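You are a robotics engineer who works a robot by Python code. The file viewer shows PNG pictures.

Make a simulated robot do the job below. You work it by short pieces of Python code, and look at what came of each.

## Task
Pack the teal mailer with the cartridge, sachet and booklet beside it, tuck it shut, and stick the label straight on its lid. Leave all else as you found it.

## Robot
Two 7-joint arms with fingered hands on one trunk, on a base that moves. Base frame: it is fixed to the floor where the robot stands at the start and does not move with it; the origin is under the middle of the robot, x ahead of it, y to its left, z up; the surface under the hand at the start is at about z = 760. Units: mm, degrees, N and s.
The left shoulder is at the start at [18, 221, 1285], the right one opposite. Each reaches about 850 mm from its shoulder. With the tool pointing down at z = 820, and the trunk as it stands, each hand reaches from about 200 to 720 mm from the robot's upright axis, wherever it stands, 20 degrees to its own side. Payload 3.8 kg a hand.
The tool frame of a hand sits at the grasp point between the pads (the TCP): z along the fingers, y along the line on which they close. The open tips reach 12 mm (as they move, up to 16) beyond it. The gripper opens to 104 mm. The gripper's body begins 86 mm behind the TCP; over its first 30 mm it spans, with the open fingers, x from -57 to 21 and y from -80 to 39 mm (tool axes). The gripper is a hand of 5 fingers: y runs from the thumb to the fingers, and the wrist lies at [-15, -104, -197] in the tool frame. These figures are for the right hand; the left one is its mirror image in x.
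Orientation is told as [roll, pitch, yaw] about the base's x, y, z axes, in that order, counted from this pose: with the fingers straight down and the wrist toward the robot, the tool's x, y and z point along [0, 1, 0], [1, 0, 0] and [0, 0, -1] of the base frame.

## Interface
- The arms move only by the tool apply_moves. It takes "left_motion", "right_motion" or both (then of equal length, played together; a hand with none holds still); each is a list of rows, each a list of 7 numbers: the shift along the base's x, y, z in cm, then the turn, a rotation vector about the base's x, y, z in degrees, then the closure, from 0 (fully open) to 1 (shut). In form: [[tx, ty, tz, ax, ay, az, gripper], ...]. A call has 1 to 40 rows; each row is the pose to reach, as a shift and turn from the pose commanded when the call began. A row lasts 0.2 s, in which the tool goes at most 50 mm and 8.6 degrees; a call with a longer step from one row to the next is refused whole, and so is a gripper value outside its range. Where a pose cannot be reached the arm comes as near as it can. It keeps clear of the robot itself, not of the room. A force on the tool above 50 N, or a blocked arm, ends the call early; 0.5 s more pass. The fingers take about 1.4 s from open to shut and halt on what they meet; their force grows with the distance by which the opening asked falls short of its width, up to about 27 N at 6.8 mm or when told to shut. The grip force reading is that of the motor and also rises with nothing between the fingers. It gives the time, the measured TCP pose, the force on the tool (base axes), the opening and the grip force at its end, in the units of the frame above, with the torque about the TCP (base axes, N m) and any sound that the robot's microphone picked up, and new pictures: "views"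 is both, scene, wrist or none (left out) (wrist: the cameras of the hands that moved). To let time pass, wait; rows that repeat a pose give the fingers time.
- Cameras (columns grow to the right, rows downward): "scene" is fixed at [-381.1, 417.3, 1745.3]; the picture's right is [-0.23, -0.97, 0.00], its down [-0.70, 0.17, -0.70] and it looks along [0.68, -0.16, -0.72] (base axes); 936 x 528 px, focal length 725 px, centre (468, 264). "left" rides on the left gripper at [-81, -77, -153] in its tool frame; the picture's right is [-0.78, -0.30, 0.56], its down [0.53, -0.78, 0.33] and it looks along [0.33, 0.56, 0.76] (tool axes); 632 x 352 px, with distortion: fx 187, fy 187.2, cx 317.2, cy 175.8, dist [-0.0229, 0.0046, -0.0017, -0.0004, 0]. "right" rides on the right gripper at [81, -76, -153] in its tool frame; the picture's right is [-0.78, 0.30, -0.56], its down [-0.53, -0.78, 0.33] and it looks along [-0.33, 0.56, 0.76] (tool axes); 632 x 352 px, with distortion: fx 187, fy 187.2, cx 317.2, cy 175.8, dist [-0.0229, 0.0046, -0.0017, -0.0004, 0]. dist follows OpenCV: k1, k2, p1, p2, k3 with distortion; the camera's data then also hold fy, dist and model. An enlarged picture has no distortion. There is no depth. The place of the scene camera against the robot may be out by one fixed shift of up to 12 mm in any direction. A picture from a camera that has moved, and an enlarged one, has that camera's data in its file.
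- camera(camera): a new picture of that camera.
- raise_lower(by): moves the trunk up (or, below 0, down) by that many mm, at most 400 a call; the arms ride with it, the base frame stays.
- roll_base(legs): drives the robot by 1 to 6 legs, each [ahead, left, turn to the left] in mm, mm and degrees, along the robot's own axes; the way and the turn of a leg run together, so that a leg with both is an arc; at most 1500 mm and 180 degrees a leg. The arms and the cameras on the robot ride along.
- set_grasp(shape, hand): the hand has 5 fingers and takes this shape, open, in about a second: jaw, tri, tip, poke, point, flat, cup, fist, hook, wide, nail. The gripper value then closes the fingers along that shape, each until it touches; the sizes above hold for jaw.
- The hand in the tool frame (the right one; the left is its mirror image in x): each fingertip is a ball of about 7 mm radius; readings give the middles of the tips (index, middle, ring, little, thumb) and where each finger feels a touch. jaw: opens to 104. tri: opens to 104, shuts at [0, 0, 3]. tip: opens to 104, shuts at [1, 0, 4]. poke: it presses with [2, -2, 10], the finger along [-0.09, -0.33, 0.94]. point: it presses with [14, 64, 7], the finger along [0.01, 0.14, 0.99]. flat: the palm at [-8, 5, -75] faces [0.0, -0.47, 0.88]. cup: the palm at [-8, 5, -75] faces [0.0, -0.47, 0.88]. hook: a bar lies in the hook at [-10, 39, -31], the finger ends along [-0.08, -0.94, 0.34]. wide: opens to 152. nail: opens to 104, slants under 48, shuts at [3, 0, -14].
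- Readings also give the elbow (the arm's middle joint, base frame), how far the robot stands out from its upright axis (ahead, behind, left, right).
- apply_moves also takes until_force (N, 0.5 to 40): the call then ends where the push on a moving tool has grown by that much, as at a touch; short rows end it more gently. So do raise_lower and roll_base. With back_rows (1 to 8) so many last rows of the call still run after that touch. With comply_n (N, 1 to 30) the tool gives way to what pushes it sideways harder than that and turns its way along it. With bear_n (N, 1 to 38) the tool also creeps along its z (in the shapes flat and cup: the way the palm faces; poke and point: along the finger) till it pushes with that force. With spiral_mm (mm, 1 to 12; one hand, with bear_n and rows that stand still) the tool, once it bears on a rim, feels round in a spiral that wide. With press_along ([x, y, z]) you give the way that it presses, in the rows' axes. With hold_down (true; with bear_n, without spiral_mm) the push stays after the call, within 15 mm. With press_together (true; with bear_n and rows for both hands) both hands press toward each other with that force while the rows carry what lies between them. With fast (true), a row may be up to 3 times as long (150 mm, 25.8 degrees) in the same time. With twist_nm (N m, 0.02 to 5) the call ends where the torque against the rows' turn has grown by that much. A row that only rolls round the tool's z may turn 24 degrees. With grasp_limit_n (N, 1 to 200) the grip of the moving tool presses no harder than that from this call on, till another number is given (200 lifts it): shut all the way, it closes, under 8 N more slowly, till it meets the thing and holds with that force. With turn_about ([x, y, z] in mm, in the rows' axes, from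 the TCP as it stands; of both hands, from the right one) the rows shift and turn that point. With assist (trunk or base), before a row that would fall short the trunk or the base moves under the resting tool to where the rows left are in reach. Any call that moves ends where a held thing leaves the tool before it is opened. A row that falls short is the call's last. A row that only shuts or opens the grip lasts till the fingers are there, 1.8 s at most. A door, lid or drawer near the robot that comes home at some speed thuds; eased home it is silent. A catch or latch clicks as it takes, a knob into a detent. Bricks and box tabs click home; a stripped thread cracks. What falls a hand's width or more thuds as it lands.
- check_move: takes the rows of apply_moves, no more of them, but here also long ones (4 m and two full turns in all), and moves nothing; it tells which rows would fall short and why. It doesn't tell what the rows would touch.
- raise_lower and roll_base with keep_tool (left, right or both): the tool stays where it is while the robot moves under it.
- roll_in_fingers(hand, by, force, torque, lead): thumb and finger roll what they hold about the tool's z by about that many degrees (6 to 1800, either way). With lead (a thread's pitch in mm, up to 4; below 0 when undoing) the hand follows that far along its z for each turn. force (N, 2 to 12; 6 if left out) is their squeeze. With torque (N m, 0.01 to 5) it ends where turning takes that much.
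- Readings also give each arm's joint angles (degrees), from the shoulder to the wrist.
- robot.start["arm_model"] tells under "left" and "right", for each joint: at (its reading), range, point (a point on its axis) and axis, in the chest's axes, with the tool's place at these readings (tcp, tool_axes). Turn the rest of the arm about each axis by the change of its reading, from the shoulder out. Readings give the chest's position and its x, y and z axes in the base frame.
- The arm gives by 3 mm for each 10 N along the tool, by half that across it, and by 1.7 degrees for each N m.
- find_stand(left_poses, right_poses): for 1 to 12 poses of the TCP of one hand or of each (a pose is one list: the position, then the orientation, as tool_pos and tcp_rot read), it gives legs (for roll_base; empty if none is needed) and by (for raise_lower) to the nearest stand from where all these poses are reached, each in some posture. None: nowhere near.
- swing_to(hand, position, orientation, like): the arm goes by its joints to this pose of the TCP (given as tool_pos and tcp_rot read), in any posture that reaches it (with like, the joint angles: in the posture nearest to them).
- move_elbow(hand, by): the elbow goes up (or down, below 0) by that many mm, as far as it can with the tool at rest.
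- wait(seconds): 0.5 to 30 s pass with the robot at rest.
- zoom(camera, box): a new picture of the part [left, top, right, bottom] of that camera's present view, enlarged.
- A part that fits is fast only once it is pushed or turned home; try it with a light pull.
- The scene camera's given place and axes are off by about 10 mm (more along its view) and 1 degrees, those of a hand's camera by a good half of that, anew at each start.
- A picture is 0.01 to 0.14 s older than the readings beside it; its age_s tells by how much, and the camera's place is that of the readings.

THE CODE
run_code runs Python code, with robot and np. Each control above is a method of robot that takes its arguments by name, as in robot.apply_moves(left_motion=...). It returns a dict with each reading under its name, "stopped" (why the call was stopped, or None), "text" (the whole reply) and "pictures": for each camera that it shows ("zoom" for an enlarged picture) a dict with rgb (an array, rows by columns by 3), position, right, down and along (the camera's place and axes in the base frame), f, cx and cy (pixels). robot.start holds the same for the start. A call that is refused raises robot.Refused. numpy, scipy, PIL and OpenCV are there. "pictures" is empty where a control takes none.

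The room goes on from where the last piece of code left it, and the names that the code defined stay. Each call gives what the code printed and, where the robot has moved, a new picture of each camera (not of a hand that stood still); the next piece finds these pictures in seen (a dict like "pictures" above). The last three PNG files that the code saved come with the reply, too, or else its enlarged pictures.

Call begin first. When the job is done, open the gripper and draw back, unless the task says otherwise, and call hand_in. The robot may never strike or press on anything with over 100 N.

Request:
begin()

```text
The code runs in /workdir/runs/start0.
time: 0.0
left_tool_pos: [294.7, 215.7, 904.4]
left_tcp_rot: [0.0, 0.0, 0.0]
left_wrist_force: [-1.0, -0.1, -0.1]
left_torque: [0.03, 0.02, 0.0]
left_opening: 103.8
left_grip_force: 0.1
left_shape: jaw
left_fingertips: [[-5.2, 58.5, 3.2], [11.1, 58.4, 3.6], [28.5, 60.4, 0.0], [42.7, 57.5, -18.6], [0.4, -58.6, 1.3]]
left_joint angles: [-35.1, 22.6, -2.0, 143.8, 4.5, -68.9, 20.7]
left_elbow: [-118.3, 331.8, 1052.4]
right_tool_pos: [524.4, -28.5, 988.1]
right_tcp_rot: [0.1, 0.0, 0.0]
right_wrist_force: [-0.1, -0.3, -0.5]
right_torque: [0.01, 0.01, -0.01]
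right_opening: 103.4
right_grip_force: 0.1
right_shape: jaw
right_fingertips: [[5.7, 58.0, 3.3], [-10.4, 59.1, 3.7], [-28.3, 58.7, -0.4], [-43.2, 57.6, -19.4], [-0.4, -58.6, 1.8]]
right_joint angles: [41.6, 15.9, -47.1, 98.5, 13.0, -88.8, 47.5]
right_elbow: [217.8, -280.3, 1080.6]
trunk travel left (down, up): [-357.0, 100.0]
robot x, y, heading: [-1.2, -1.4, 0.1]
stands out: [600.0, 368.0, 399.0, 358.0]
chest position: [-21.7, -0.5, 1286.7]
chest axes: [[0.9996, 0.0, -0.0278], [0.0, 1.0, 0.0], [0.0278, 0.0, 0.9996]]
at 0 s; pictures: scene, right, left
```

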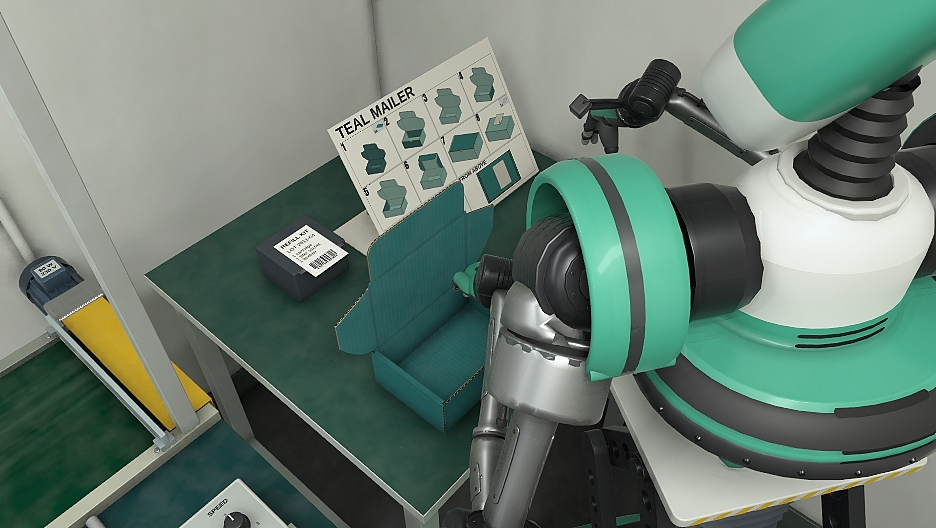

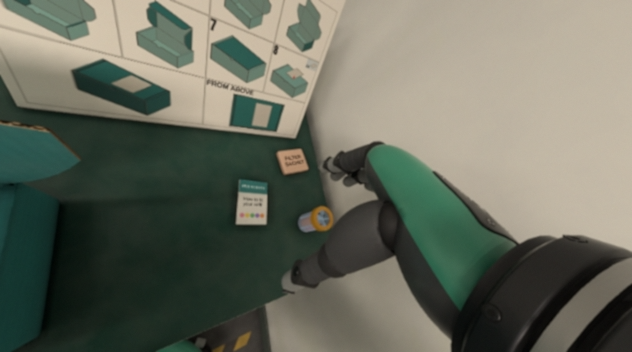

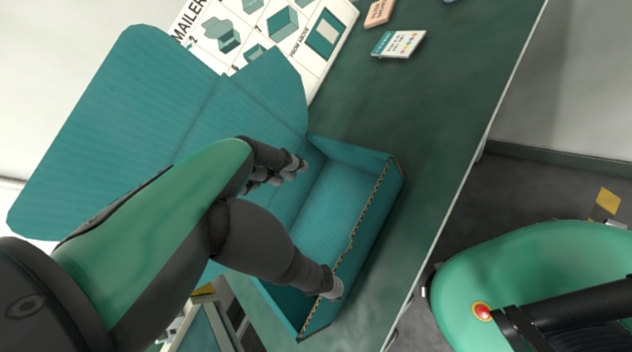

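```python
import numpy as np, cv2, json
from PIL import Image
print(robot.start.keys())
print(json.dumps(robot.start['arm_model']))
def save(p,n):
    Image.fromarray(p['rgb']).save(n)
z=robot.zoom(camera='scene',box=[320,30,550,240]); save(z['pictures']['zoom'],'a.png')
z=robot.zoom(camera='scene',box=[240,180,520,450]); save(z['pictures']['zoom'],'b.png')
z=robot.zoom(camera='right',box=[0,0,350,260]); save(z['pictures']['zoom'],'c.png')
print({k:(v if k!='rgb' else v.shape) for k,v in z['pictures']['zoom'].items()})
print({k:(v if k!='rgb' else v.shape) for k,v in robot.start['pictures']['left'].items()})
```

```text
dict_keys(['stopped', 'text', 'time', 'left_tool_pos', 'left_tcp_rot', 'left_wrist_force', 'left_torque', 'left_opening', 'left_grip_force', 'left_shape', 'left_fingertips', 'left_joint angles', 'left_elbow', 'right_tool_pos', 'right_tcp_rot', 'right_wrist_force', 'right_torque', 'right_opening', 'right_grip_force', 'right_shape', 'right_fingertips', 'right_joint angles', 'right_elbow', 'trunk travel left (down, up)', 'robot x, y, heading', 'stands out', 'chest position', 'chest axes', 'pictures', 'arm_model'])
{"left": {"at": [-35.06, 22.62, -2.05, 143.77, 4.55, -68.93, 20.7], "range": [[-66.0, 170.0], [-23.0, 147.0], [-147.0, 147.0], [2.0, 144.0], [-164.0, 164.0], [-115.0, 115.0], [-172.0, 172.0]], "point": [[39.9, 152.0, 0.3], [39.9, 221.0, 0.3], [-6.6, 254.7, -65.9], [-91.0, 332.4, -237.7], [14.2, 303.7, -237.2], [216.4, 230.2, -178.4], [250.7, 230.2, -221.4]], "axis": [[0.0, -1.0, 0.0], [0.8186, 0.0, -0.5744], [0.5302, -0.3847, 0.7556], [-0.2501, -0.9224, -0.2942], [-0.9065, 0.3298, -0.2636], [-0.2762, -0.9355, -0.2205], [-0.6238, 0.0, 0.7816]], "slides": [false, false, false, false, false, false, false], "tcp": [326.3, 215.2, -372.7], "tool_axes":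 [[0.0, 1.0, 0.0], [0.9996, 0.0, 0.0279], [0.0279, 0.0, -0.9996]]}, "right": {"at": [41.57, 15.92, -47.09, 98.52, 12.97, -88.8, 47.52], "range": [[-66.0, 170.0], [-23.0, 147.0], [-147.0, 147.0], [2.0, 144.0], [-164.0, 164.0], [-115.0, 115.0], [-172.0, 172.0]], "point": [[39.9, -152.1, 0.2], [39.9, -221.2, 0.2], [95.8, -245.2, -62.8], [245.2, -280.4, -200.9], [323.5, -208.0, -178.2], [444.2, -43.6, -87.9], [478.5, -43.6, -130.9]], "axis": [[0.0, -1.0, 0.0], [-0.7481, 0.0, -0.6636], [0.6381, -0.2742, -0.7194], [0.424, -0.6548, 0.6257], [0.5411, 0.7372, 0.4048], [0.5762, -0.6755, 0.46], [0.6237, -0.0002, -0.7816]], "slides": [false, false, false, false, false, false, false], "tcp": [554.0, -28.6, -282.2], "tool_axes": [[0.0004, 1.0, 0.0], [0.9996, -0.0004, 0.0277], [0.0277, 0.0, -0.9996]]}}
{'position': array([ 448.3,   52.9, 1140.2]), 'right': array([ 0.2966, -0.7764,  0.5561]), 'down': array([-0.7776, -0.5344, -0.3313]), 'along': array([ 0.5544, -0.3342, -0.7622]), 'f': 246.6, 'cx': 438.6, 'cy': 235.7, 'age_s': 0.065, 'rgb': (351, 632, 3)}
{'position': array([ 214.9,  133.8, 1056.9]), 'right': array([-0.296 , -0.7766, -0.5562]), 'down': array([-0.777 ,  0.5344, -0.3326]), 'along': array([ 0.5555,  0.3337, -0.7616]), 'f': 187.0, 'cx': 317.2, 'cy': 175.8, 'fy': 187.2, 'dist': array([-0.0229,  0.0046, -0.0017, -0.0004,  0.    ]), 'model': 'radial', 'age_s': 0.082, 'rgb': (352, 632, 3)}
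at 0 s; pictures: a.png, b.png, c.png
```

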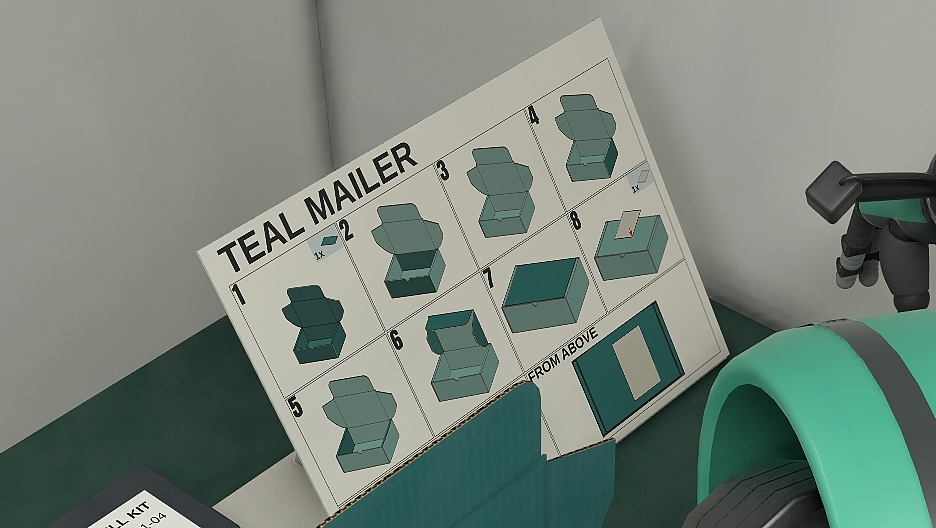

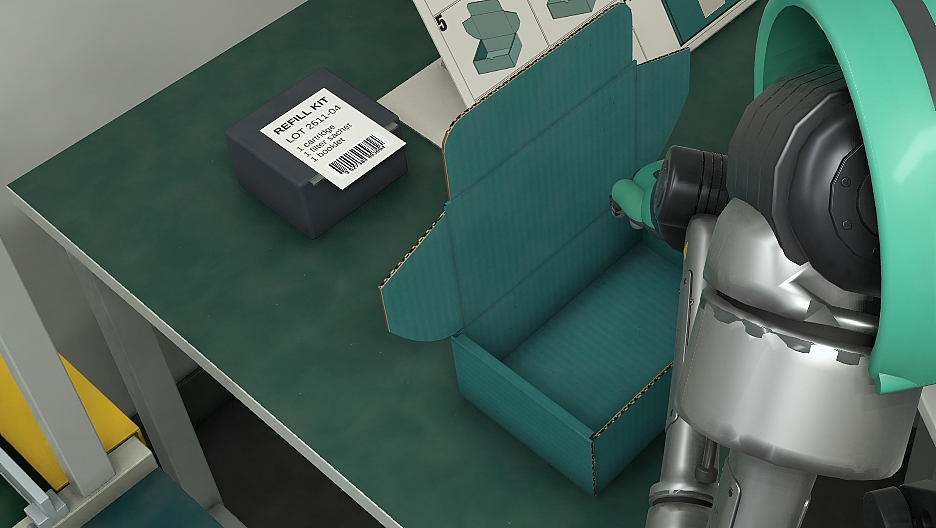

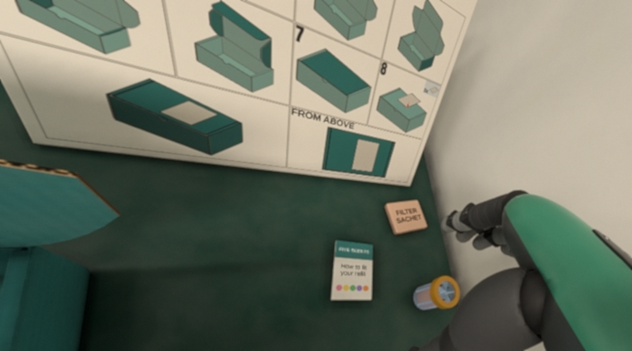

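```python
z=robot.zoom(camera='scene',box=[400,115,530,215]); save(z['pictures']['zoom'],'a.png')
z=robot.zoom(camera='scene',box=[335,110,465,225]); save(z['pictures']['zoom'],'b.png')
z=robot.zoom(camera='right',box=[60,0,330,150]); save(z['pictures']['zoom'],'c.png')
```

```text
at 0 s; pictures: a.png, b.png, c.png
```

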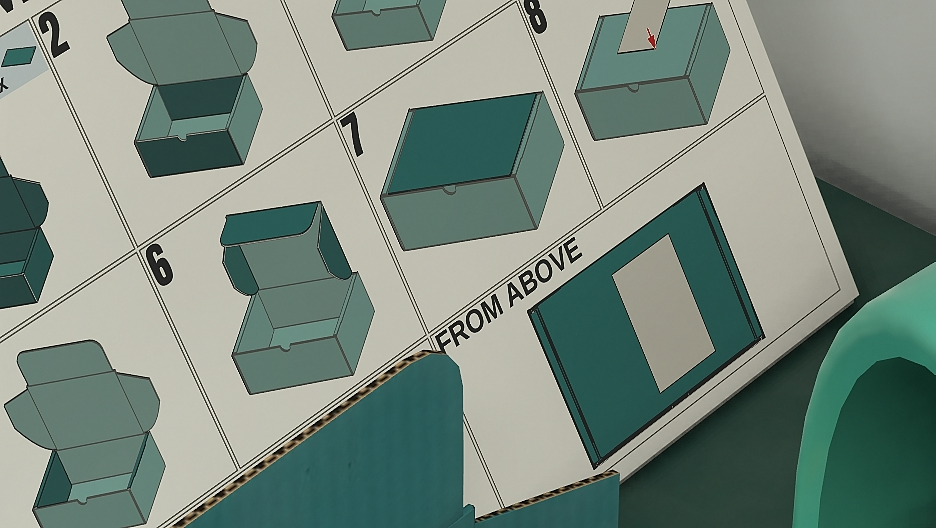

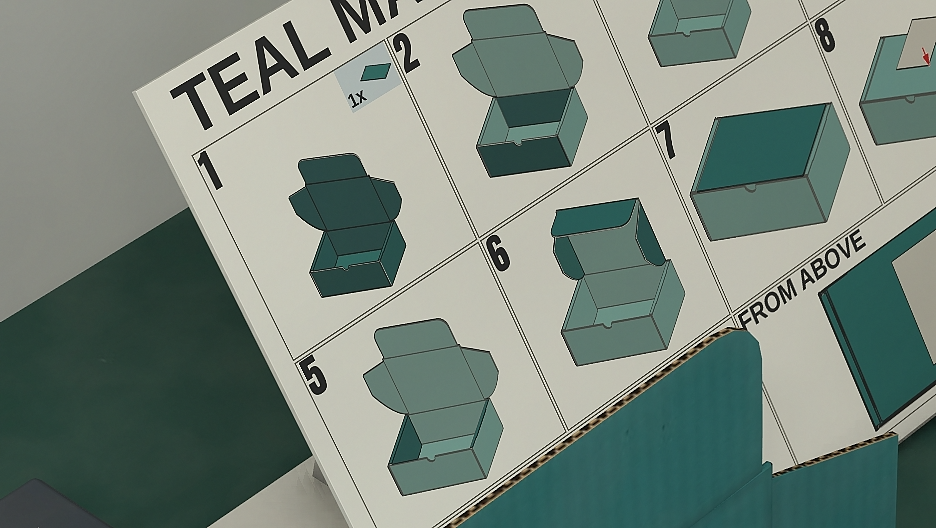

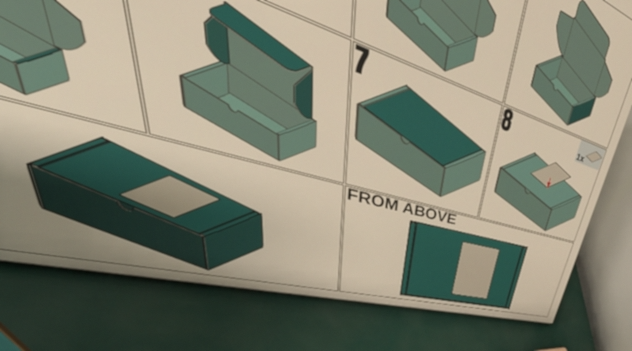

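```python
from scipy.spatial.transform import Rotation as Rot
from scipy.optimize import least_squares
np.set_printoptions(precision=1,suppress=True,linewidth=160)
def ray(p,u,v):
    if 'dist' in p and p.get('dist') is not None:
        K=np.array([[p['f'],0,p['cx']],[0,p.get('fy',p['f']),p['cy']],[0,0,1.]])
        x,y=cv2.undistortPointsIter(np.array([[[u,v]]],float),K,np.array(p['dist'],float),None,None,(3,50,1e-9))[0,0]
    else:
        x,y=(u-p['cx'])/p['f'],(v-p['cy'])/p['f']
    d=np.array(p['right'])*x+np.array(p['down'])*y+np.array(p['along'])
    return np.array(p['position'],float),d/np.linalg.norm(d)
def onz(p,u,v,z):
    o,d=ray(p,u,v); return o+d*(z-o[2])/d[2]
def onplane(p,u,v,P,n):
    o,d=ray(p,u,v); return o+d*np.dot(np.array(P)-o,n)/np.dot(d,n)
def proj(p,X):
    X=np.atleast_2d(np.array(X,float))-np.array(p['position'])
    c=np.stack([X@np.array(p['right']),X@np.array(p['down']),X@np.array(p['along'])],1)
    x,y=c[:,0]/c[:,2],c[:,1]/c[:,2]
    if 'dist' in p and p.get('dist') is not None:
        k1,k2,p1,p2,k3=p['dist']; r2=x*x+y*y; s=1+k1*r2+k2*r2*r2+k3*r2**3
        x,y=x*s+2*p1*x*y+p2*(r2+2*x*x),y*s+p1*(r2+2*y*y)+2*p2*x*y
    return np.stack([p['cx']+p['f']*x,p['cy']+p.get('fy',p['f'])*y],1)
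def tri(*obs):
    A=np.zeros((3,3));b=np.zeros(3);rs=[]
    for p,u,v in obs:
        o,d=ray(p,u,v);M=np.eye(3)-np.outer(d,d);A+=M;b+=M@o;rs.append((M,o))
    X=np.linalg.solve(A,b)
    return X,[round(float(np.linalg.norm(M@(X-o))),1) for M,o in rs]
S0=robot.start['pictures']
print({k:(v if k!='rgb' else v.shape) for k,v in S0['scene'].items()})
sc=S0['scene'];L=S0['left'];R=S0['right']
for n,uv in dict(tab_bl=(145,275),tab_fl=(424,516),box_fl_bot=(445,433),box_bl_bot=(377,383),disp=(301,302),disp2=(348,268),disp3=(262,270),card_r=(540,172)).items():
    print(n,onz(sc,*uv,760))
for n,uv in dict(book=(252,203),sach=(292,162),cart=(310,222),boxbr=(59,203),boxfr=(43,325),card_r=(296,138)).items():
    print(n,onz(R,*uv,760))
for n,uv in dict(book=(399,44),sach=(379,13),boxfr=(404,178),boxfl=(330,324)).items():
    print(n,onz(L,*uv,760))
print(tri((R,252,203),(L,399,44)),tri((R,292,162),(L,379,13)))
print('fl top',tri((sc,444,403),(L,298,340)))
for n in ['left','right']:
    Image.fromarray(S0[n]['rgb']).resize((1580,880),Image.LANCZOS).save(n+'.png')
```

```text
{'position': array([-381.1,  417.3, 1745.3]), 'right': array([-0.2, -1. ,  0. ]), 'down': array([-0.7,  0.2, -0.7]), 'along': array([ 0.7, -0.2, -0.7]), 'f': 725.3, 'cx': 468.0, 'cy': 264.0, 'age_s': 0.078, 'rgb': (528, 936, 3)}
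tab_bl [665.  787.7 760. ]
tab_fl [ 82.2 370.5 760. ]
box_fl_bot [206.1 313.3 760. ]
box_bl_bot [322.9 401.8 760. ]
disp [529.5 509.3 760. ]
disp2 [594.9 416.5 760. ]
disp3 [627.3 574.5 760. ]
card_r [786.5 -22.3 760. ]
book [575.8  -0.3 760. ]
sach [715.8 -36.1 760. ]
cart [ 602.3 -138.8  760. ]
boxbr [451.8 215.6 760. ]
boxfr [339.7 133.2 760. ]
card_r [788.1 -16.4 760. ]
book [590.9 -16.4 760. ]
sach [731.5 -46.2 760. ]
boxfr [333.  127.4 760. ]
boxfl [189.6 331.1 760. ]
(array([567.4,  -1.9, 779.9]), [4.7, 4.7]) (array([703.3, -34.2, 776.6]), [2.1, 2.1])
fl top (array([194.5, 313.6, 857.3]), [2.0, 2.0])
at 0 s; pictures: left.png, right.png
```

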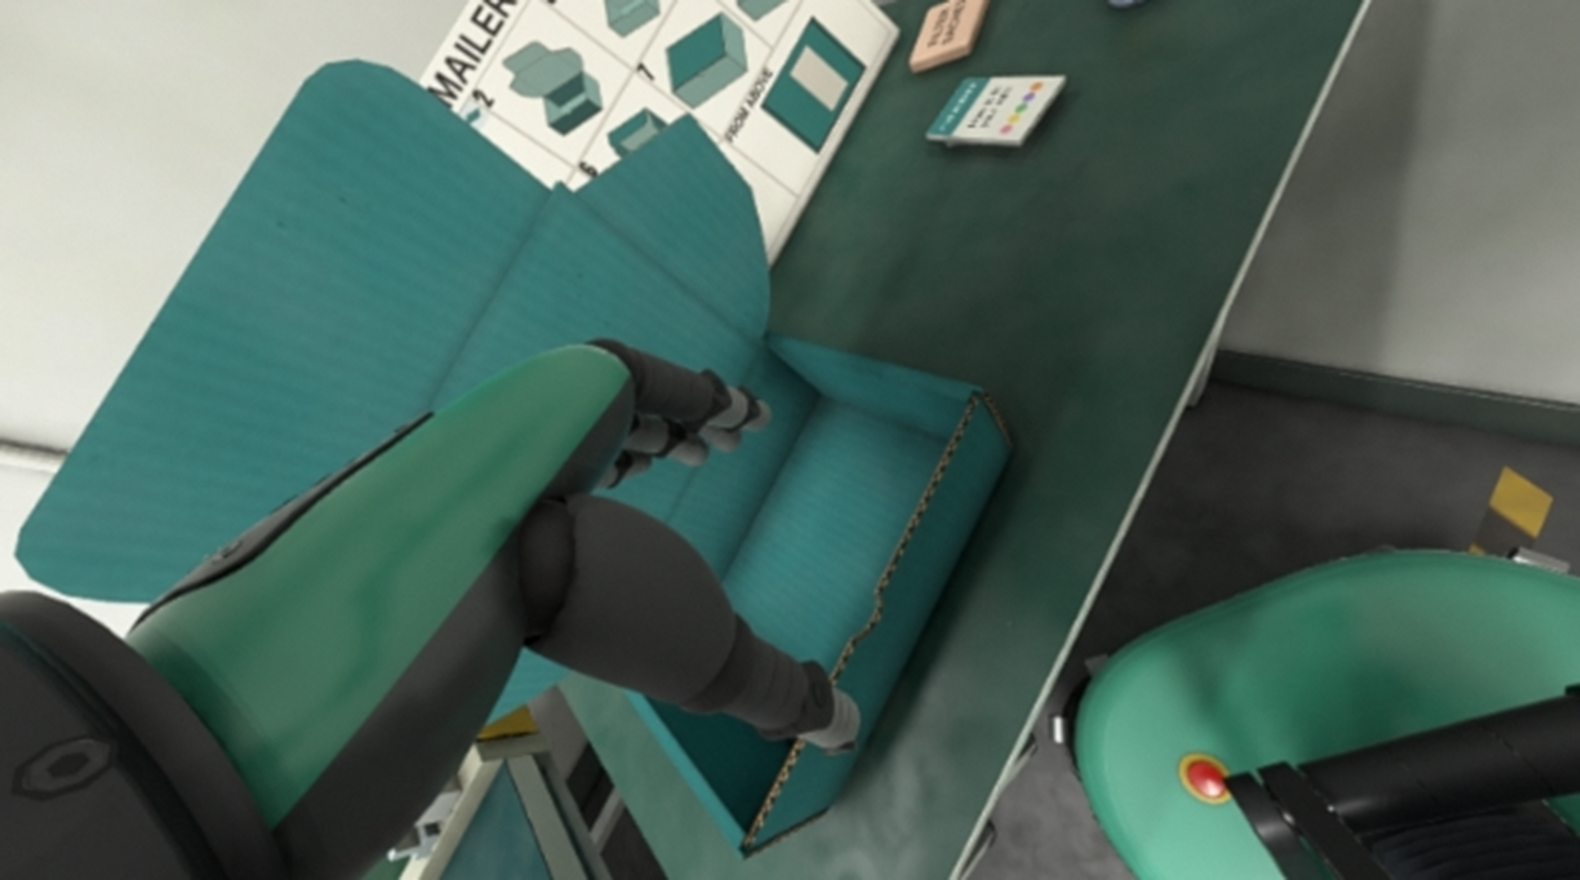

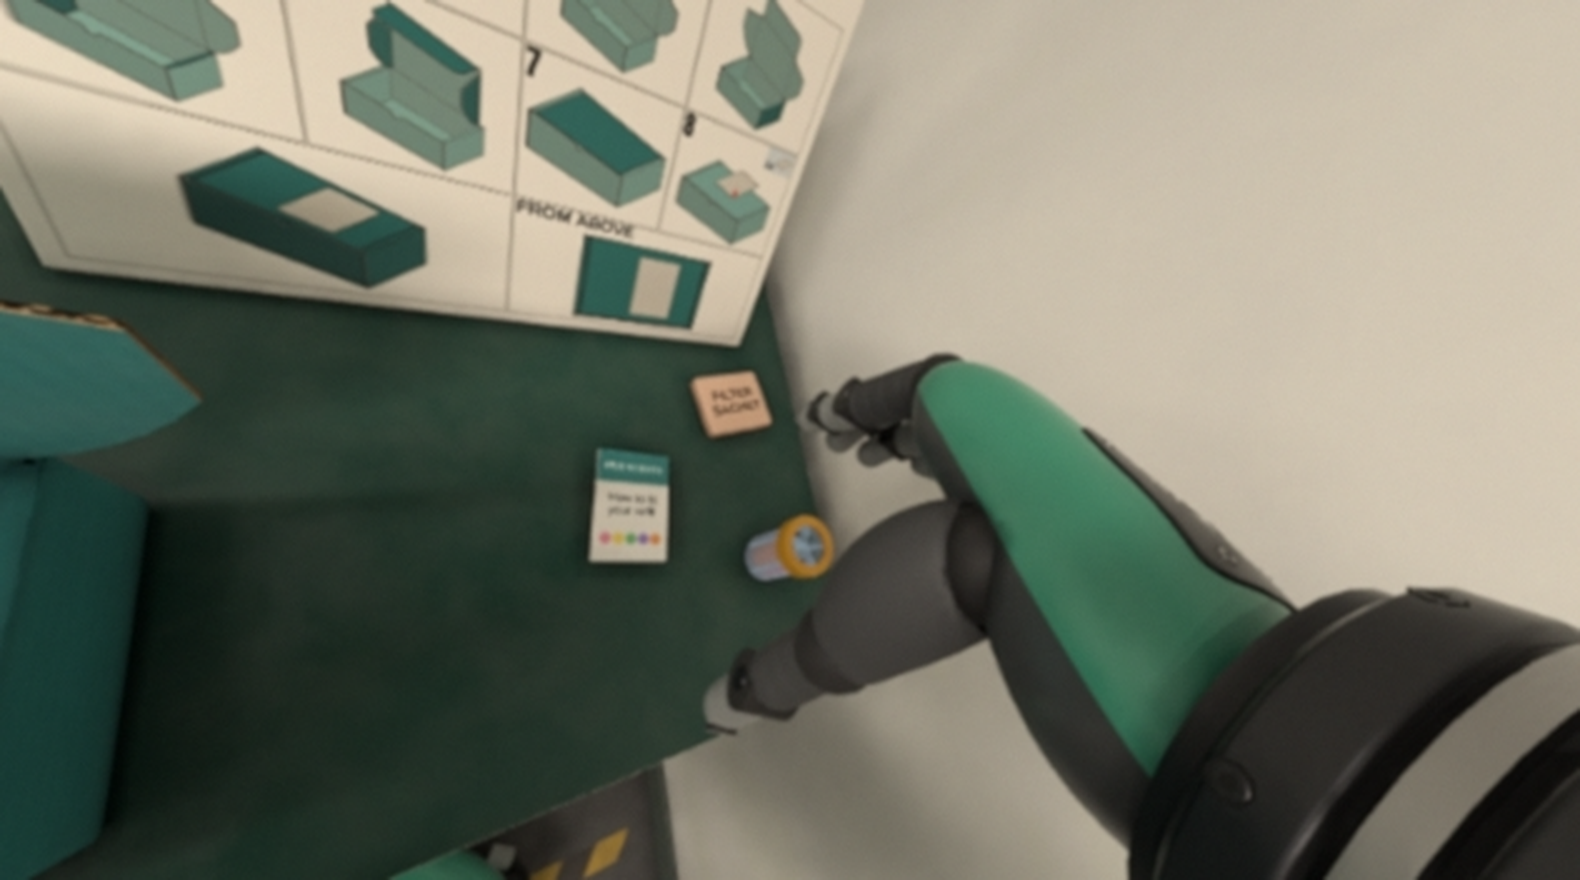

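```python
R0=np.array([[0,1,0],[1,0,0],[0,0,-1.]]).T
def rpy2R(r): return Rot.from_euler('xyz',r,degrees=True).as_matrix()@R0
def R2rpy(M): return Rot.from_matrix(M@R0.T).as_euler('xyz',degrees=True)
ST=dict(robot.start)
G={'left':0.,'right':0.}
PICS=[]
def upd(r):
    for k,v in r.items():
        if k not in('pictures',): ST[k]=v
    return r
def pose(h): return np.array(ST[h+'_tool_pos'],float),rpy2R(ST[h+'_tcp_rot'])
def brief(r,hs=('left','right')):
    s='t=%.1f stopped=%s'%(r['time'],r['stopped'])
    for h in hs:
        if h+'_tool_pos' in r:
            s+='\n %s p=%s rot=%s F=%s T=%s open=%s gf=%s'%(h,r[h+'_tool_pos'],r[h+'_tcp_rot'],r[h+'_wrist_force'],r[h+'_torque'],r[h+'_opening'],r[h+'_grip_force'])
    for k in r:
        if 'sound' in k or 'touch' in k or 'heard' in k: s+='\n %s: %s'%(k,r[k])
    print(s)
def rows_to(h,p,M=None,g=None,n=None,step=30.,ast=6.):
    p0,M0=pose(h)
    if p is None: p=p0
    if M is None: M=M0
    d=np.array(p,float)-p0; rv=Rot.from_matrix(M@M0.T).as_rotvec(degrees=True)
    if n is None: n=int(max(1,np.ceil(np.linalg.norm(d)/step),np.ceil(np.linalg.norm(rv)/ast)))
    if g is None: g=G[h]
    return [list(d/10*(i/n))+list(rv*(i/n))+[g] for i in range(1,n+1)]
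def go(h,p=None,M=None,g=None,step=30.,ast=6.,hold=0,q=False,**kw):
    rows=rows_to(h,p,M,g,None,step,ast); rows+= [rows[-1]]*hold
    if g is not None: G[h]=g
    r=upd(robot.apply_moves(**{h+'_motion':rows},**kw))
    if not q: brief(r,(h,))
    return r
def go2(pl,Ml,pr,Mr,gl=None,gr=None,step=30.,ast=6.,hold=0,q=False,**kw):
    n=max(len(rows_to('left',pl,Ml,gl,None,step,ast)),len(rows_to('right',pr,Mr,gr,None,step,ast)))
    a=rows_to('left',pl,Ml,gl,n);b=rows_to('right',pr,Mr,gr,n)
    a+=[a[-1]]*hold;b+=[b[-1]]*hold
    if gl is not None:G['left']=gl
    if gr is not None:G['right']=gr
    r=upd(robot.apply_moves(left_motion=a,right_motion=b,**kw))
    if not q: brief(r)
    return r
def chk(h,p,M=None):
    r=robot.check_move(**{h+'_motion':rows_to(h,p,M)}); print(r['text'])
def cam(c):
    p=robot.camera(camera=c)['pictures'][c]
    if c!='scene': p['tcp']=pose(c); p['hand']=c
    PICS.append(p); return p
def big(p,n,s=2.5):
    im=Image.fromarray(p['rgb']); im.resize((int(im.width*s),int(im.height*s)),Image.LANCZOS).save(n)
def zoom(c,box,n=None):
    p=robot.zoom(camera=c,box=[int(b) for b in box])['pictures']['zoom']
    if c!='scene': p['tcp']=pose(c); p['hand']=c
    if n: save(p,n)
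    return p
chk('left',[250,330,960],rpy2R([0,0,0]))
chk('left',[300,200,1000],rpy2R([0,0,20]))
r=upd(robot.raise_lower(by=90)); print(r['text'])
```

```text
left hand would fall short: row 1, 2, 3, 4, 5 (row 1: joint 4 at its end (1 is at the shoulder); short by 24.0 mm and 0.0 degrees; the last pose is in reach with the trunk moved by 50.0 mm; with assist the robot looks for a place from which the rows are in reach)
left fingertips at the last pose, as now bent (base frame): [[307.0, 324.0, 957.0], [308.0, 341.0, 956.0], [309.0, 358.0, 960.0], [306.0, 373.0, 979.0], [190.0, 330.0, 958.0]]
left hand would fall short: row 1, 2, 3, 4 (row 1: joint 4 at its end (1 is at the shoulder); short by 24.0 mm and 5.0 degrees; the last pose is in reach with the trunk moved by -300.0 mm; with assist the robot looks for a place from which the rows are in reach)
left fingertips at the last pose, as now bent (base frame): [[356.0, 214.0, 997.0], [351.0, 230.0, 996.0], [346.0, 246.0, 1000.0], [338.0, 259.0, 1019.0], [244.0, 179.0, 998.0]]
time: 1.7
left_tool_pos: [294.7, 215.5, 993.0]
left_tcp_rot: [0.0, 0.1, 0.0]
left_wrist_force: [0.2, 0.2, -0.3]
left_torque: [0.03, 0.0, -0.03]
left_opening: 103.8
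left_grip_force: 0.1
left_shape: jaw
left_fingertips: [[-5.2, 58.5, 3.2], [11.1, 58.4, 3.6], [28.5, 60.4, 0.0], [42.7, 57.5, -18.6], [0.4, -58.6, 1.3]]
left_joint angles: [-34.8, 19.0, -1.7, 142.2, 4.5, -69.5, 17.1]
left_elbow: [-119.9, 317.3, 1133.2]
right_tool_pos: [523.6, -30.0, 1076.8]
right_tcp_rot: [0.1, 0.1, 0.0]
right_wrist_force: [-0.6, 0.0, -0.5]
right_torque: [0.01, 0.01, -0.01]
right_opening: 103.4
right_grip_force: 0.0
right_shape: jaw
right_fingertips: [[5.7, 58.0, 3.3], [-10.4, 59.1, 3.7], [-28.3, 58.7, -0.4], [-43.2, 57.6, -19.4], [-0.4, -58.6, 1.8]]
right_joint angles: [31.9, 5.7, -35.1, 96.5, 1.7, -89.1, 35.5]
right_elbow: [184.0, -232.1, 1139.7]
trunk travel left (down, up): [-447.0, 10.0]
robot x, y, heading: [-1.2, -1.4, 0.1]
stands out: [600.0, 368.0, 379.0, 358.0]
chest position: [-30.0, 0.2, 1377.6]
chest axes: [[1.0, 0.0, -0.0008], [0.0, 1.0, -0.0001], [0.0008, 0.0001, 1.0]]
at 2 s; pictures: scene, right, left
```

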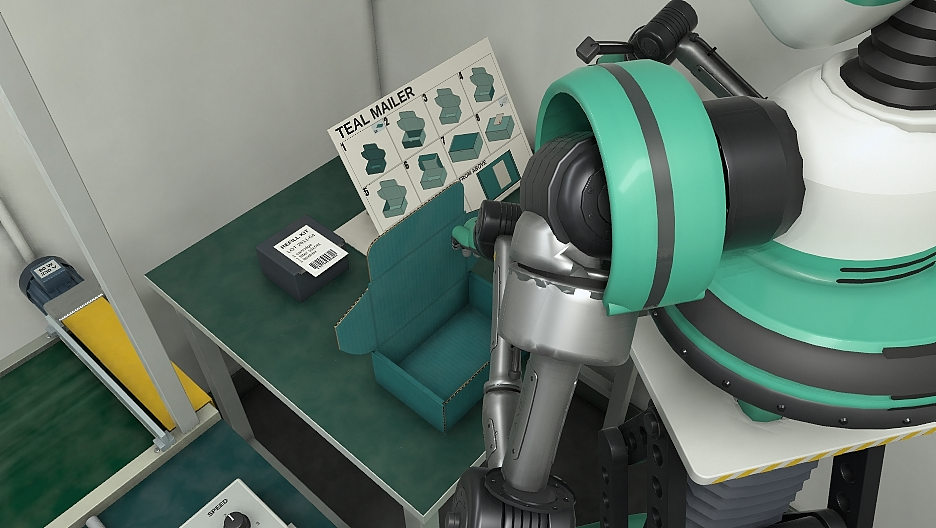

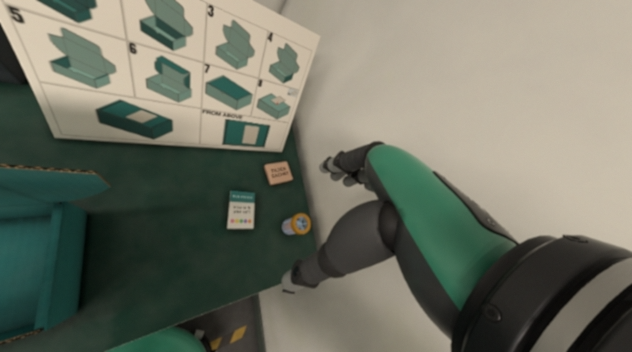

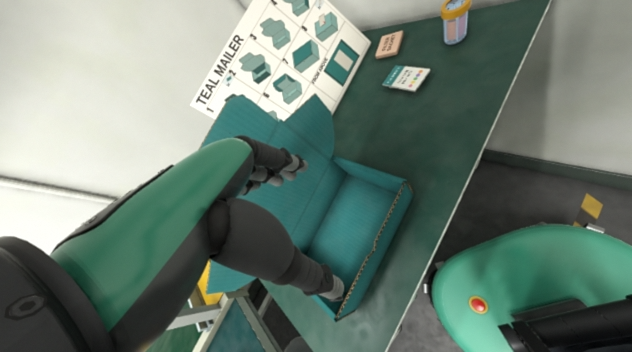

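```python
L1=cam('left');R1=cam('right')
for uv in [(432,290),(437,265),(470,243),(520,228),(560,224),(600,230),(440,325),(452,350),(424,291)]:
    X=onz(L1,*uv,230);print(uv,X,np.hypot(*X[:2]).round())
print('table edge',onz(L1,550,2,760),onz(L1,480,155,760),onz(L1,387,350,760))
print('box FL top',tri((sc,444,403),(L1,335,320),(L,298,340)))
print('box FR top',tri((L1,405,179),(L,392,156),(R1,43,329)))
print('box BR top',tri((L1,333,158),(L,307,134),(R1,57,204)))
print('right ear tip',tri((L1,315,95),(L,276,46),(sc,493,205)))
print('tuck R',tri((L1,238,95),(L,138,24),(sc,460,181)))
zoom('scene',[130,260,520,528],'a.png'); big(L1,'b.png')
```

```text
(432, 290) [136.5 260.7 230. ] 294.0
(437, 265) [205.2 197.3 230. ] 285.0
(470, 243) [231.6  55.9 230. ] 238.0
(520, 228) [216.8 -97.9 230. ] 238.0
(560, 224) [ 187.2 -187.2  230. ] 265.0
(600, 230) [ 140.  -243.9  230. ] 281.0
(440, 325) [ 33.6 296.5 230. ] 298.0
(452, 350) [-36.  300.7 230. ] 303.0
(424, 291) [141.6 288.9 230. ] 322.0
table edge [ 519.6 -252.9  760. ] [336.1   4.3 760. ] [126.6 297.9 760. ]
box FL top (array([194.2, 314.1, 858.1]), [1.7, 1.2, 2.5])
box FR top (array([333.2, 128.8, 843.3]), [0.9, 3.2, 3.9])
box BR top (array([448.7, 216.6, 848.8]), [2.5, 2.4, 0.7])
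right ear tip (array([484. , 167.1, 962. ]), [1.3, 2.7, 1.5])
tuck R (array([ 436.9,  231.4, 1063.1]), [2.7, 2.4, 3.0])
at 2 s; pictures: a.png, b.png
```

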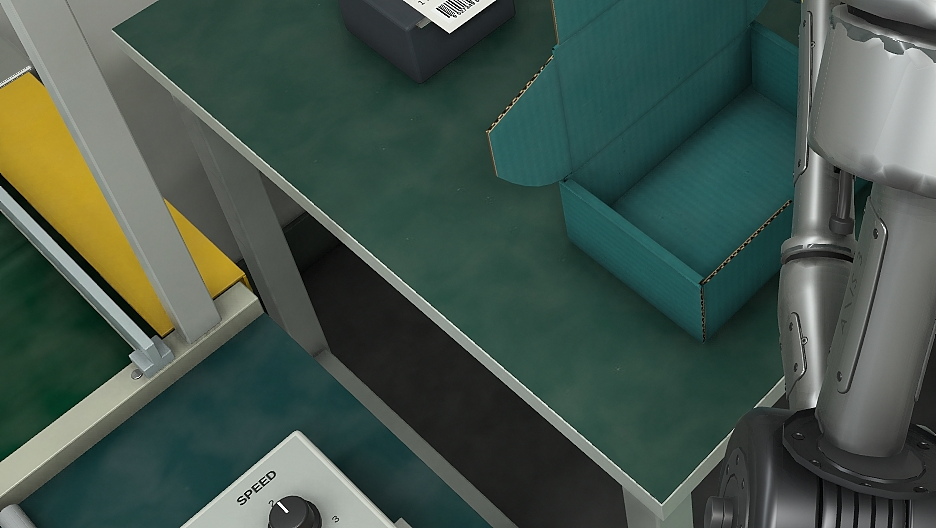

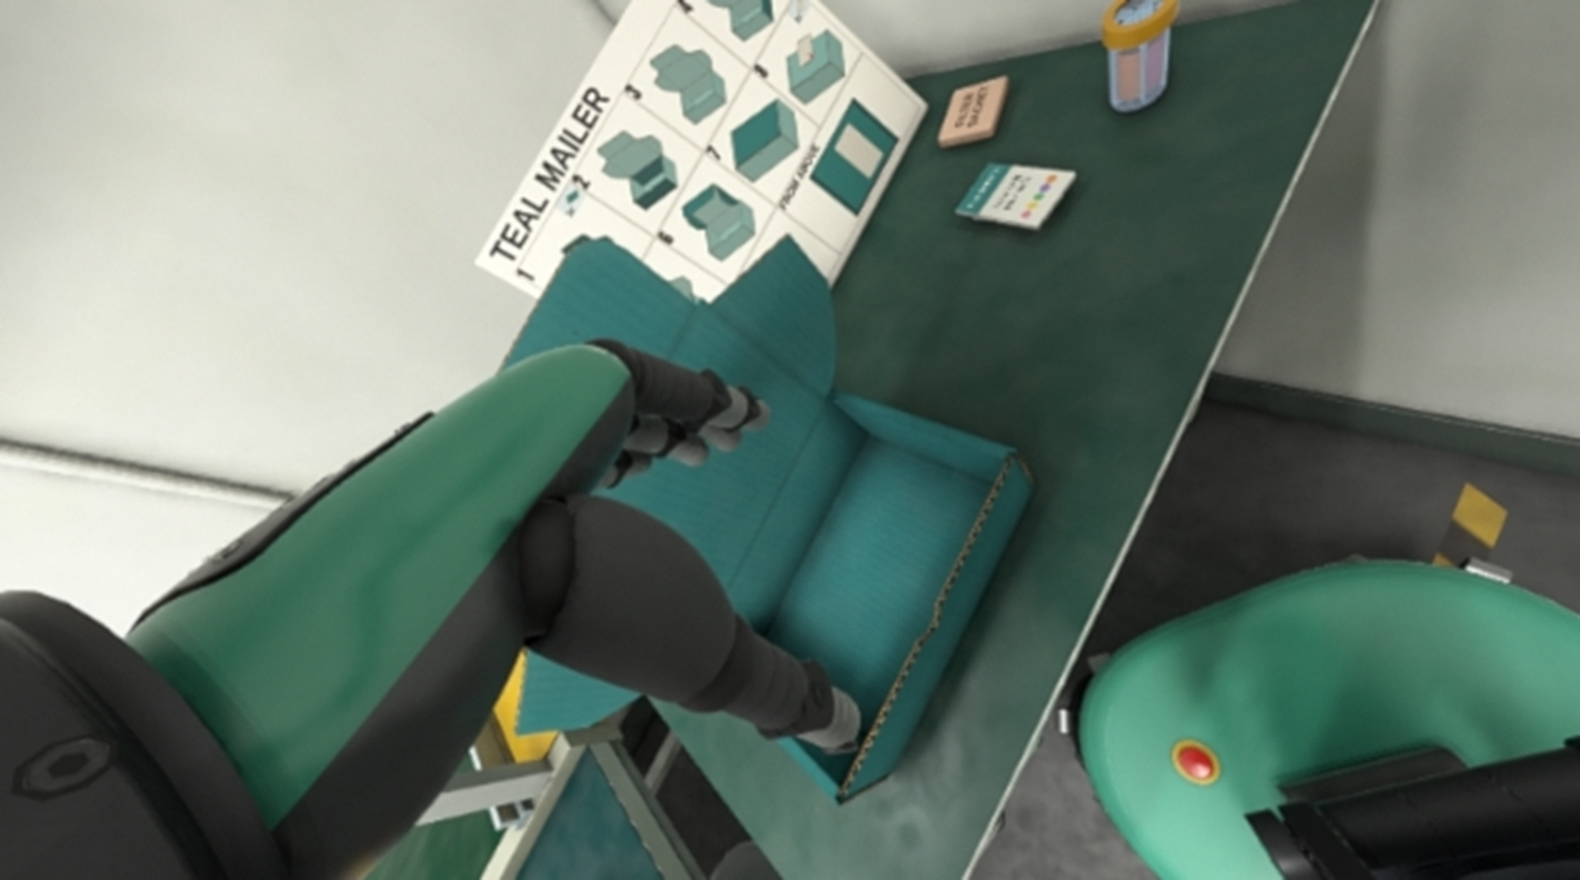

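```python
r=upd(robot.roll_base(legs=[[-12,-45,0],[0,0,36.5]],keep_tool='both')); print(r['text'])
print({k:(v if k!='rgb' else v.shape) for k,v in r['pictures']['scene'].items()})
```

```text
time: 8.7
left_tool_pos: [293.3, 217.0, 993.6]
left_tcp_rot: [0.0, 0.2, 0.6]
left_wrist_force: [0.1, -0.8, 0.0]
left_torque: [-0.02, -0.03, 0.0]
left_opening: 103.8
left_grip_force: 0.2
left_shape: jaw
left_fingertips: [[-5.2, 58.5, 3.2], [11.1, 58.4, 3.6], [28.5, 60.4, 0.0], [42.7, 57.5, -18.6], [0.4, -58.6, 1.3]]
left_joint angles: [6.0, 14.1, -29.8, 114.8, 16.8, -75.3, -0.6]
left_elbow: [-124.9, 216.2, 1093.9]
right_tool_pos: [523.8, -25.7, 1078.6]
right_tcp_rot: [0.1, -0.1, 0.3]
right_wrist_force: [0.5, -0.1, -0.1]
right_torque: [0.0, 0.0, -0.01]
right_opening: 103.4
right_grip_force: 0.1
right_shape: jaw
right_fingertips: [[5.7, 58.0, 3.3], [-10.4, 59.1, 3.7], [-28.3, 58.7, -0.4], [-43.2, 57.6, -19.4], [-0.4, -58.6, 1.8]]
right_joint angles: [7.4, 26.7, -6.0, 122.0, 1.4, -99.4, 46.9]
right_elbow: [256.5, -277.8, 1122.0]
trunk travel left (down, up): [-447.0, 10.0]
robot x, y, heading: [-12.8, -45.0, 36.8]
stands out: [503.0, 377.0, 356.0, 420.0]
chest position: [-36.3, -63.9, 1376.5]
chest axes: [[0.8011, 0.5986, -0.0006], [-0.5986, 0.8011, 0.0], [0.0005, 0.0003, 1.0]]
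{'position': array([-381.1,  417.3, 1745.3]), 'right': array([-0.2, -1. ,  0. ]), 'down': array([-0.7,  0.2, -0.7]), 'along': array([ 0.7, -0.2, -0.7]), 'f': 725.3, 'cx': 468.0, 'cy': 264.0, 'age_s': 0.088, 'rgb': (528, 936, 3)}
at 9 s; pictures: scene
```

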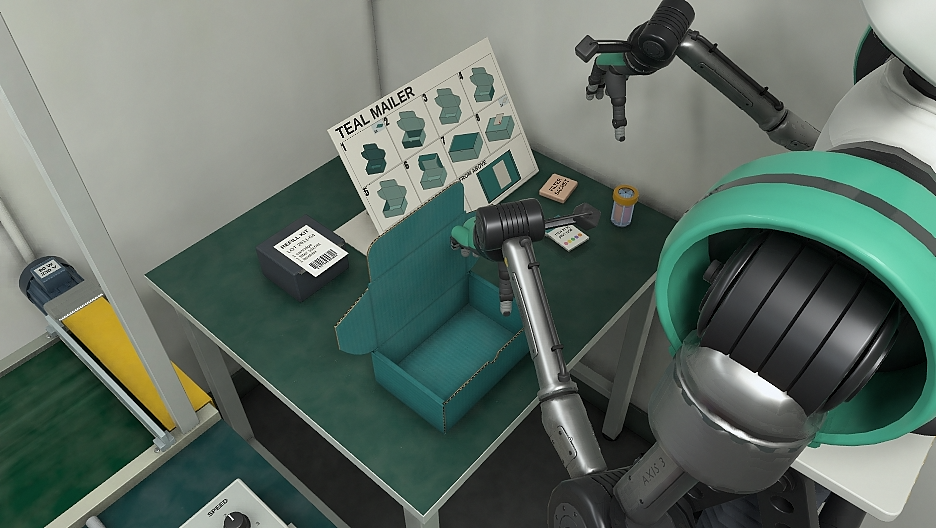

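```python
import time
TH=36.8
RW=Rot.from_euler('z',TH,degrees=True).as_matrix()
def W(a,l=None,z=None):
    v=np.array(a,float) if l is None else np.array([a,l,z],float)
    return v@RW.T
def w(X): return np.array(X,float)@RW
def WR(r=0,p=0,y=0): return RW@rpy2R([r,p,y])
def wbrief(r,hs=('left','right')):
    s='t=%.1f stopped=%s'%(r['time'],r['stopped'])
    for h in hs:
        p,M=pose(h)
        s+='\n %s W p=%s rot=%s F=%s T=%s open=%s gf=%s'%(h,w(p),R2rpy(RW.T@M),w(ST[h+'_wrist_force']),np.array2string(w(ST[h+'_torque']),precision=2),ST[h+'_opening'],ST[h+'_grip_force'])
    for k in r:
        if 'sound' in k or 'touch' in k or 'hear' in k: s+='\n %s: %s'%(k,r[k])
    print(s)
brief=wbrief
print(w(pose('left')[0]),w(pose('right')[0]),w([-12.8,-45,0]))
r=go2(W(340,190,1010),WR(0,0,0),W(400,-300,1000),WR(0,0,0))
print(r['text'])
```

```text
[364.8  -1.9 993.6] [ 404.  -334.3 1078.6] [-37.2 -28.4   0. ]
t=10.6 stopped=None
 left W p=[ 342.2  191.6 1009.3] rot=[-0.1  0.   0.1] F=[1.  0.6 1. ] T=[ 0.02 -0.   -0.01] open=103.8 gf=0.0
 right W p=[ 401.7 -301.6 1000. ] rot=[-0.3  0.1 -0. ] F=[0.7 0.9 0.2] T=[ 0.02 -0.04  0.02] open=103.4 gf=0.0
time: 10.6
left_tool_pos: [159.2, 358.4, 1009.3]
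left_tcp_rot: [-0.1, 0.0, 36.9]
left_wrist_force: [0.4, 1.1, 1.0]
left_torque: [0.02, 0.01, -0.01]
left_opening: 103.8
left_grip_force: 0.0
left_shape: jaw
left_fingertips: [[-5.2, 58.5, 3.2], [11.1, 58.4, 3.6], [28.5, 60.4, 0.0], [42.7, 57.5, -18.6], [0.4, -58.6, 1.3]]
left_joint angles: [-13.8, 21.7, -4.7, 130.7, 9.9, -77.4, 18.0]
left_elbow: [-230.6, 199.3, 1106.5]
right_tool_pos: [502.3, -0.9, 1000.0]
right_tcp_rot: [-0.3, 0.1, 36.8]
right_wrist_force: [0.0, 1.1, 0.2]
right_torque: [0.04, -0.02, 0.02]
right_opening: 103.4
right_grip_force: 0.0
right_shape: jaw
right_fingertips: [[5.7, 58.0, 3.3], [-10.4, 59.1, 3.7], [-28.3, 58.7, -0.4], [-43.2, 57.6, -19.4], [-0.4, -58.6, 1.8]]
right_joint angles: [-3.1, 34.4, -6.4, 117.1, 22.0, -71.1, 20.8]
right_elbow: [238.9, -337.0, 1132.6]
left joints allow a turn about the tool's z of: [230.0, -70.0]
right joints allow a turn about the tool's z of: [110.0, -200.0]
trunk travel left (down, up): [-447.0, 10.0]
robot x, y, heading: [-12.8, -44.9, 36.8]
stands out: [514.0, 377.0, 393.0, 457.0]
chest position: [-36.3, -63.9, 1376.5]
chest axes: [[0.8012, 0.5984, -0.0006], [-0.5984, 0.8012, 0.0], [0.0005, 0.0004, 1.0]]
at 11 s; pictures: scene, right, left
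```

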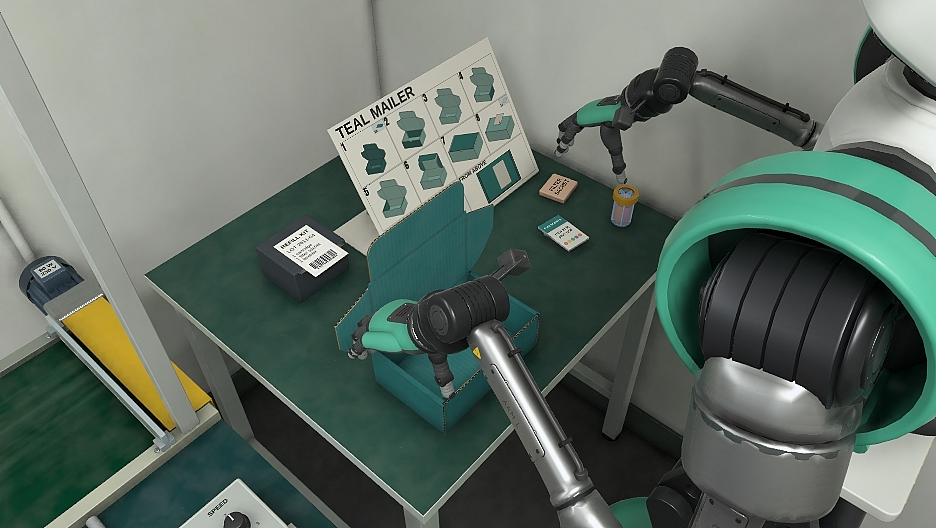

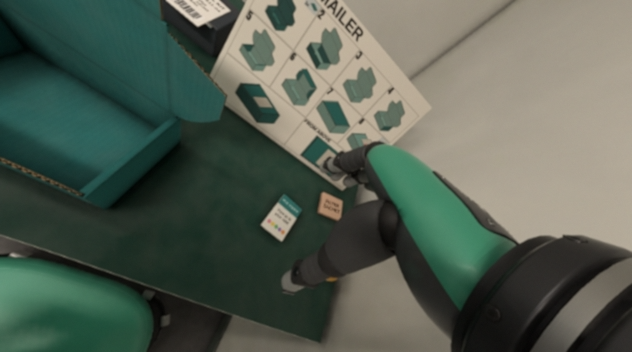

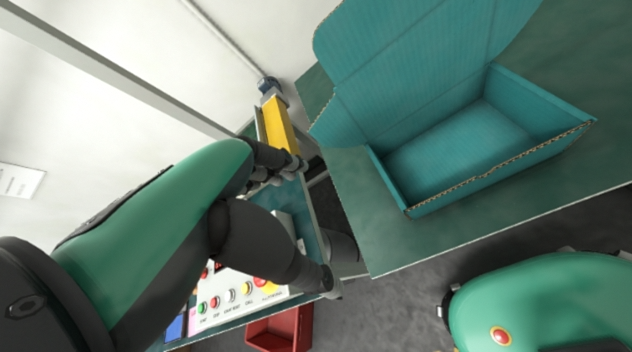

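```python
cTL=tri((sc,327,130),(L1,190,105));cTR=tri((sc,487,37),(R1,320,36));cBR=tri((sc,540,172),(R1,283,151),(L1,371,42));
print(cTL,cTR,cBR)
cTL,cTR,cBR=cTL[0],cTR[0],cBR[0]; cBL=cTL+cBR-cTR
print(w(cTL),w(cTR),w(cBR),w(cBL))
CARD=np.array([cTL,cTR,cBR,cBL])
ITEMS=np.array([W(410,-290,775),W(410,-490,775),W(590,-490,775),W(590,-290,775)])
def zoom_pts(c,X,n=None,pad=6,full=None):
    full=full or cam(c)
    uv=proj(full,X);H,Wd=full['rgb'].shape[:2]
    b=[max(0,uv[:,0].min()-pad),max(0,uv[:,1].min()-pad),min(Wd,uv[:,0].max()+pad),min(H,uv[:,1].max()+pad)]
    if b[2]-b[0]<15 or b[3]-b[1]<15: return None
    p=zoom(c,b,n);p['cam']=c;return p
CAL=[]
def grab(c):
    f=cam(c)
    for nm,X in(('card',CARD),('items',ITEMS)):
        p=zoom_pts(c,X,full=f)
        if p is not None: p['tgt']=nm;CAL.append(p)
    return f
grab('scene');grab('right')
ims=[]
for p,o in [((400,-300,1000),(0,-25,0)),((400,-250,950),(0,-10,30)),((400,-380,1000),(0,-15,45)),((400,-250,1080),(-20,-20,10)),((380,-300,900),(15,-20,20))]:
    r=go('right',W(p),WR(*o)); robot.wait(seconds=0.5); ims.append(grab('right')['rgb'])
ims.append(ims[-1]*0)
Image.fromarray(np.vstack([np.hstack(ims[i:i+2]) for i in(0,2,4)])).save('a.png')
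```

```text
(array([ 650.4,  410.7, 1038. ]), [3.2, 3.2]) (array([ 889.1,   75.1, 1034.7]), [0.5, 0.5]) (array([784.5, -17.8, 765.8]), [4.3, 4.2, 0.9])
[ 766.9  -60.7 1038. ] [ 756.9 -472.5 1034.7] [ 617.5 -484.2  765.8] [627.5 -72.5 769.2]
t=12.1 stopped=None
 right W p=[ 399.2 -299.1  999.5] rot=[  0.4 -25.3   0. ] F=[0.5 0.4 0.1] T=[-0.01 -0.02 -0.02] open=103.8 gf=0.0
t=14.4 stopped=None
 right W p=[ 399.1 -252.3  949.6] rot=[-0.1 -9.9 30.1] F=[ 0.4 -1.  -0.8] T=[-0.02  0.01  0.02] open=103.8 gf=0.1
t=15.7 stopped=stopped in row 3 (right hand): the arm was blocked (forearm on something outside); the commanded pose is now the measured one
 right W p=[ 399.2 -261.8  954.7] rot=[ -0.1 -10.3  31.6] F=[-0.2  0.   0.5] T=[-0.05 -0.   -0.01] open=103.8 gf=0.0
t=17.9 stopped=None
 right W p=[ 399.2 -250.5 1081.5] rot=[-19.9 -20.    9.9] F=[ 0.4 -0.1  0.4] T=[0.04 0.01 0.01] open=103.8 gf=0.2
t=20.0 stopped=stopped in row 7 (right hand): the arm was blocked (forearm on something outside); the commanded pose is now the measured one
 right W p=[ 387.  -278.1  957.2] rot=[  3.9 -19.4  16.9] F=[-0.1  0.5 -0.7] T=[0.02 0.01 0.04] open=103.9 gf=0.0
at 21 s; pictures: scene, right, a.png
```

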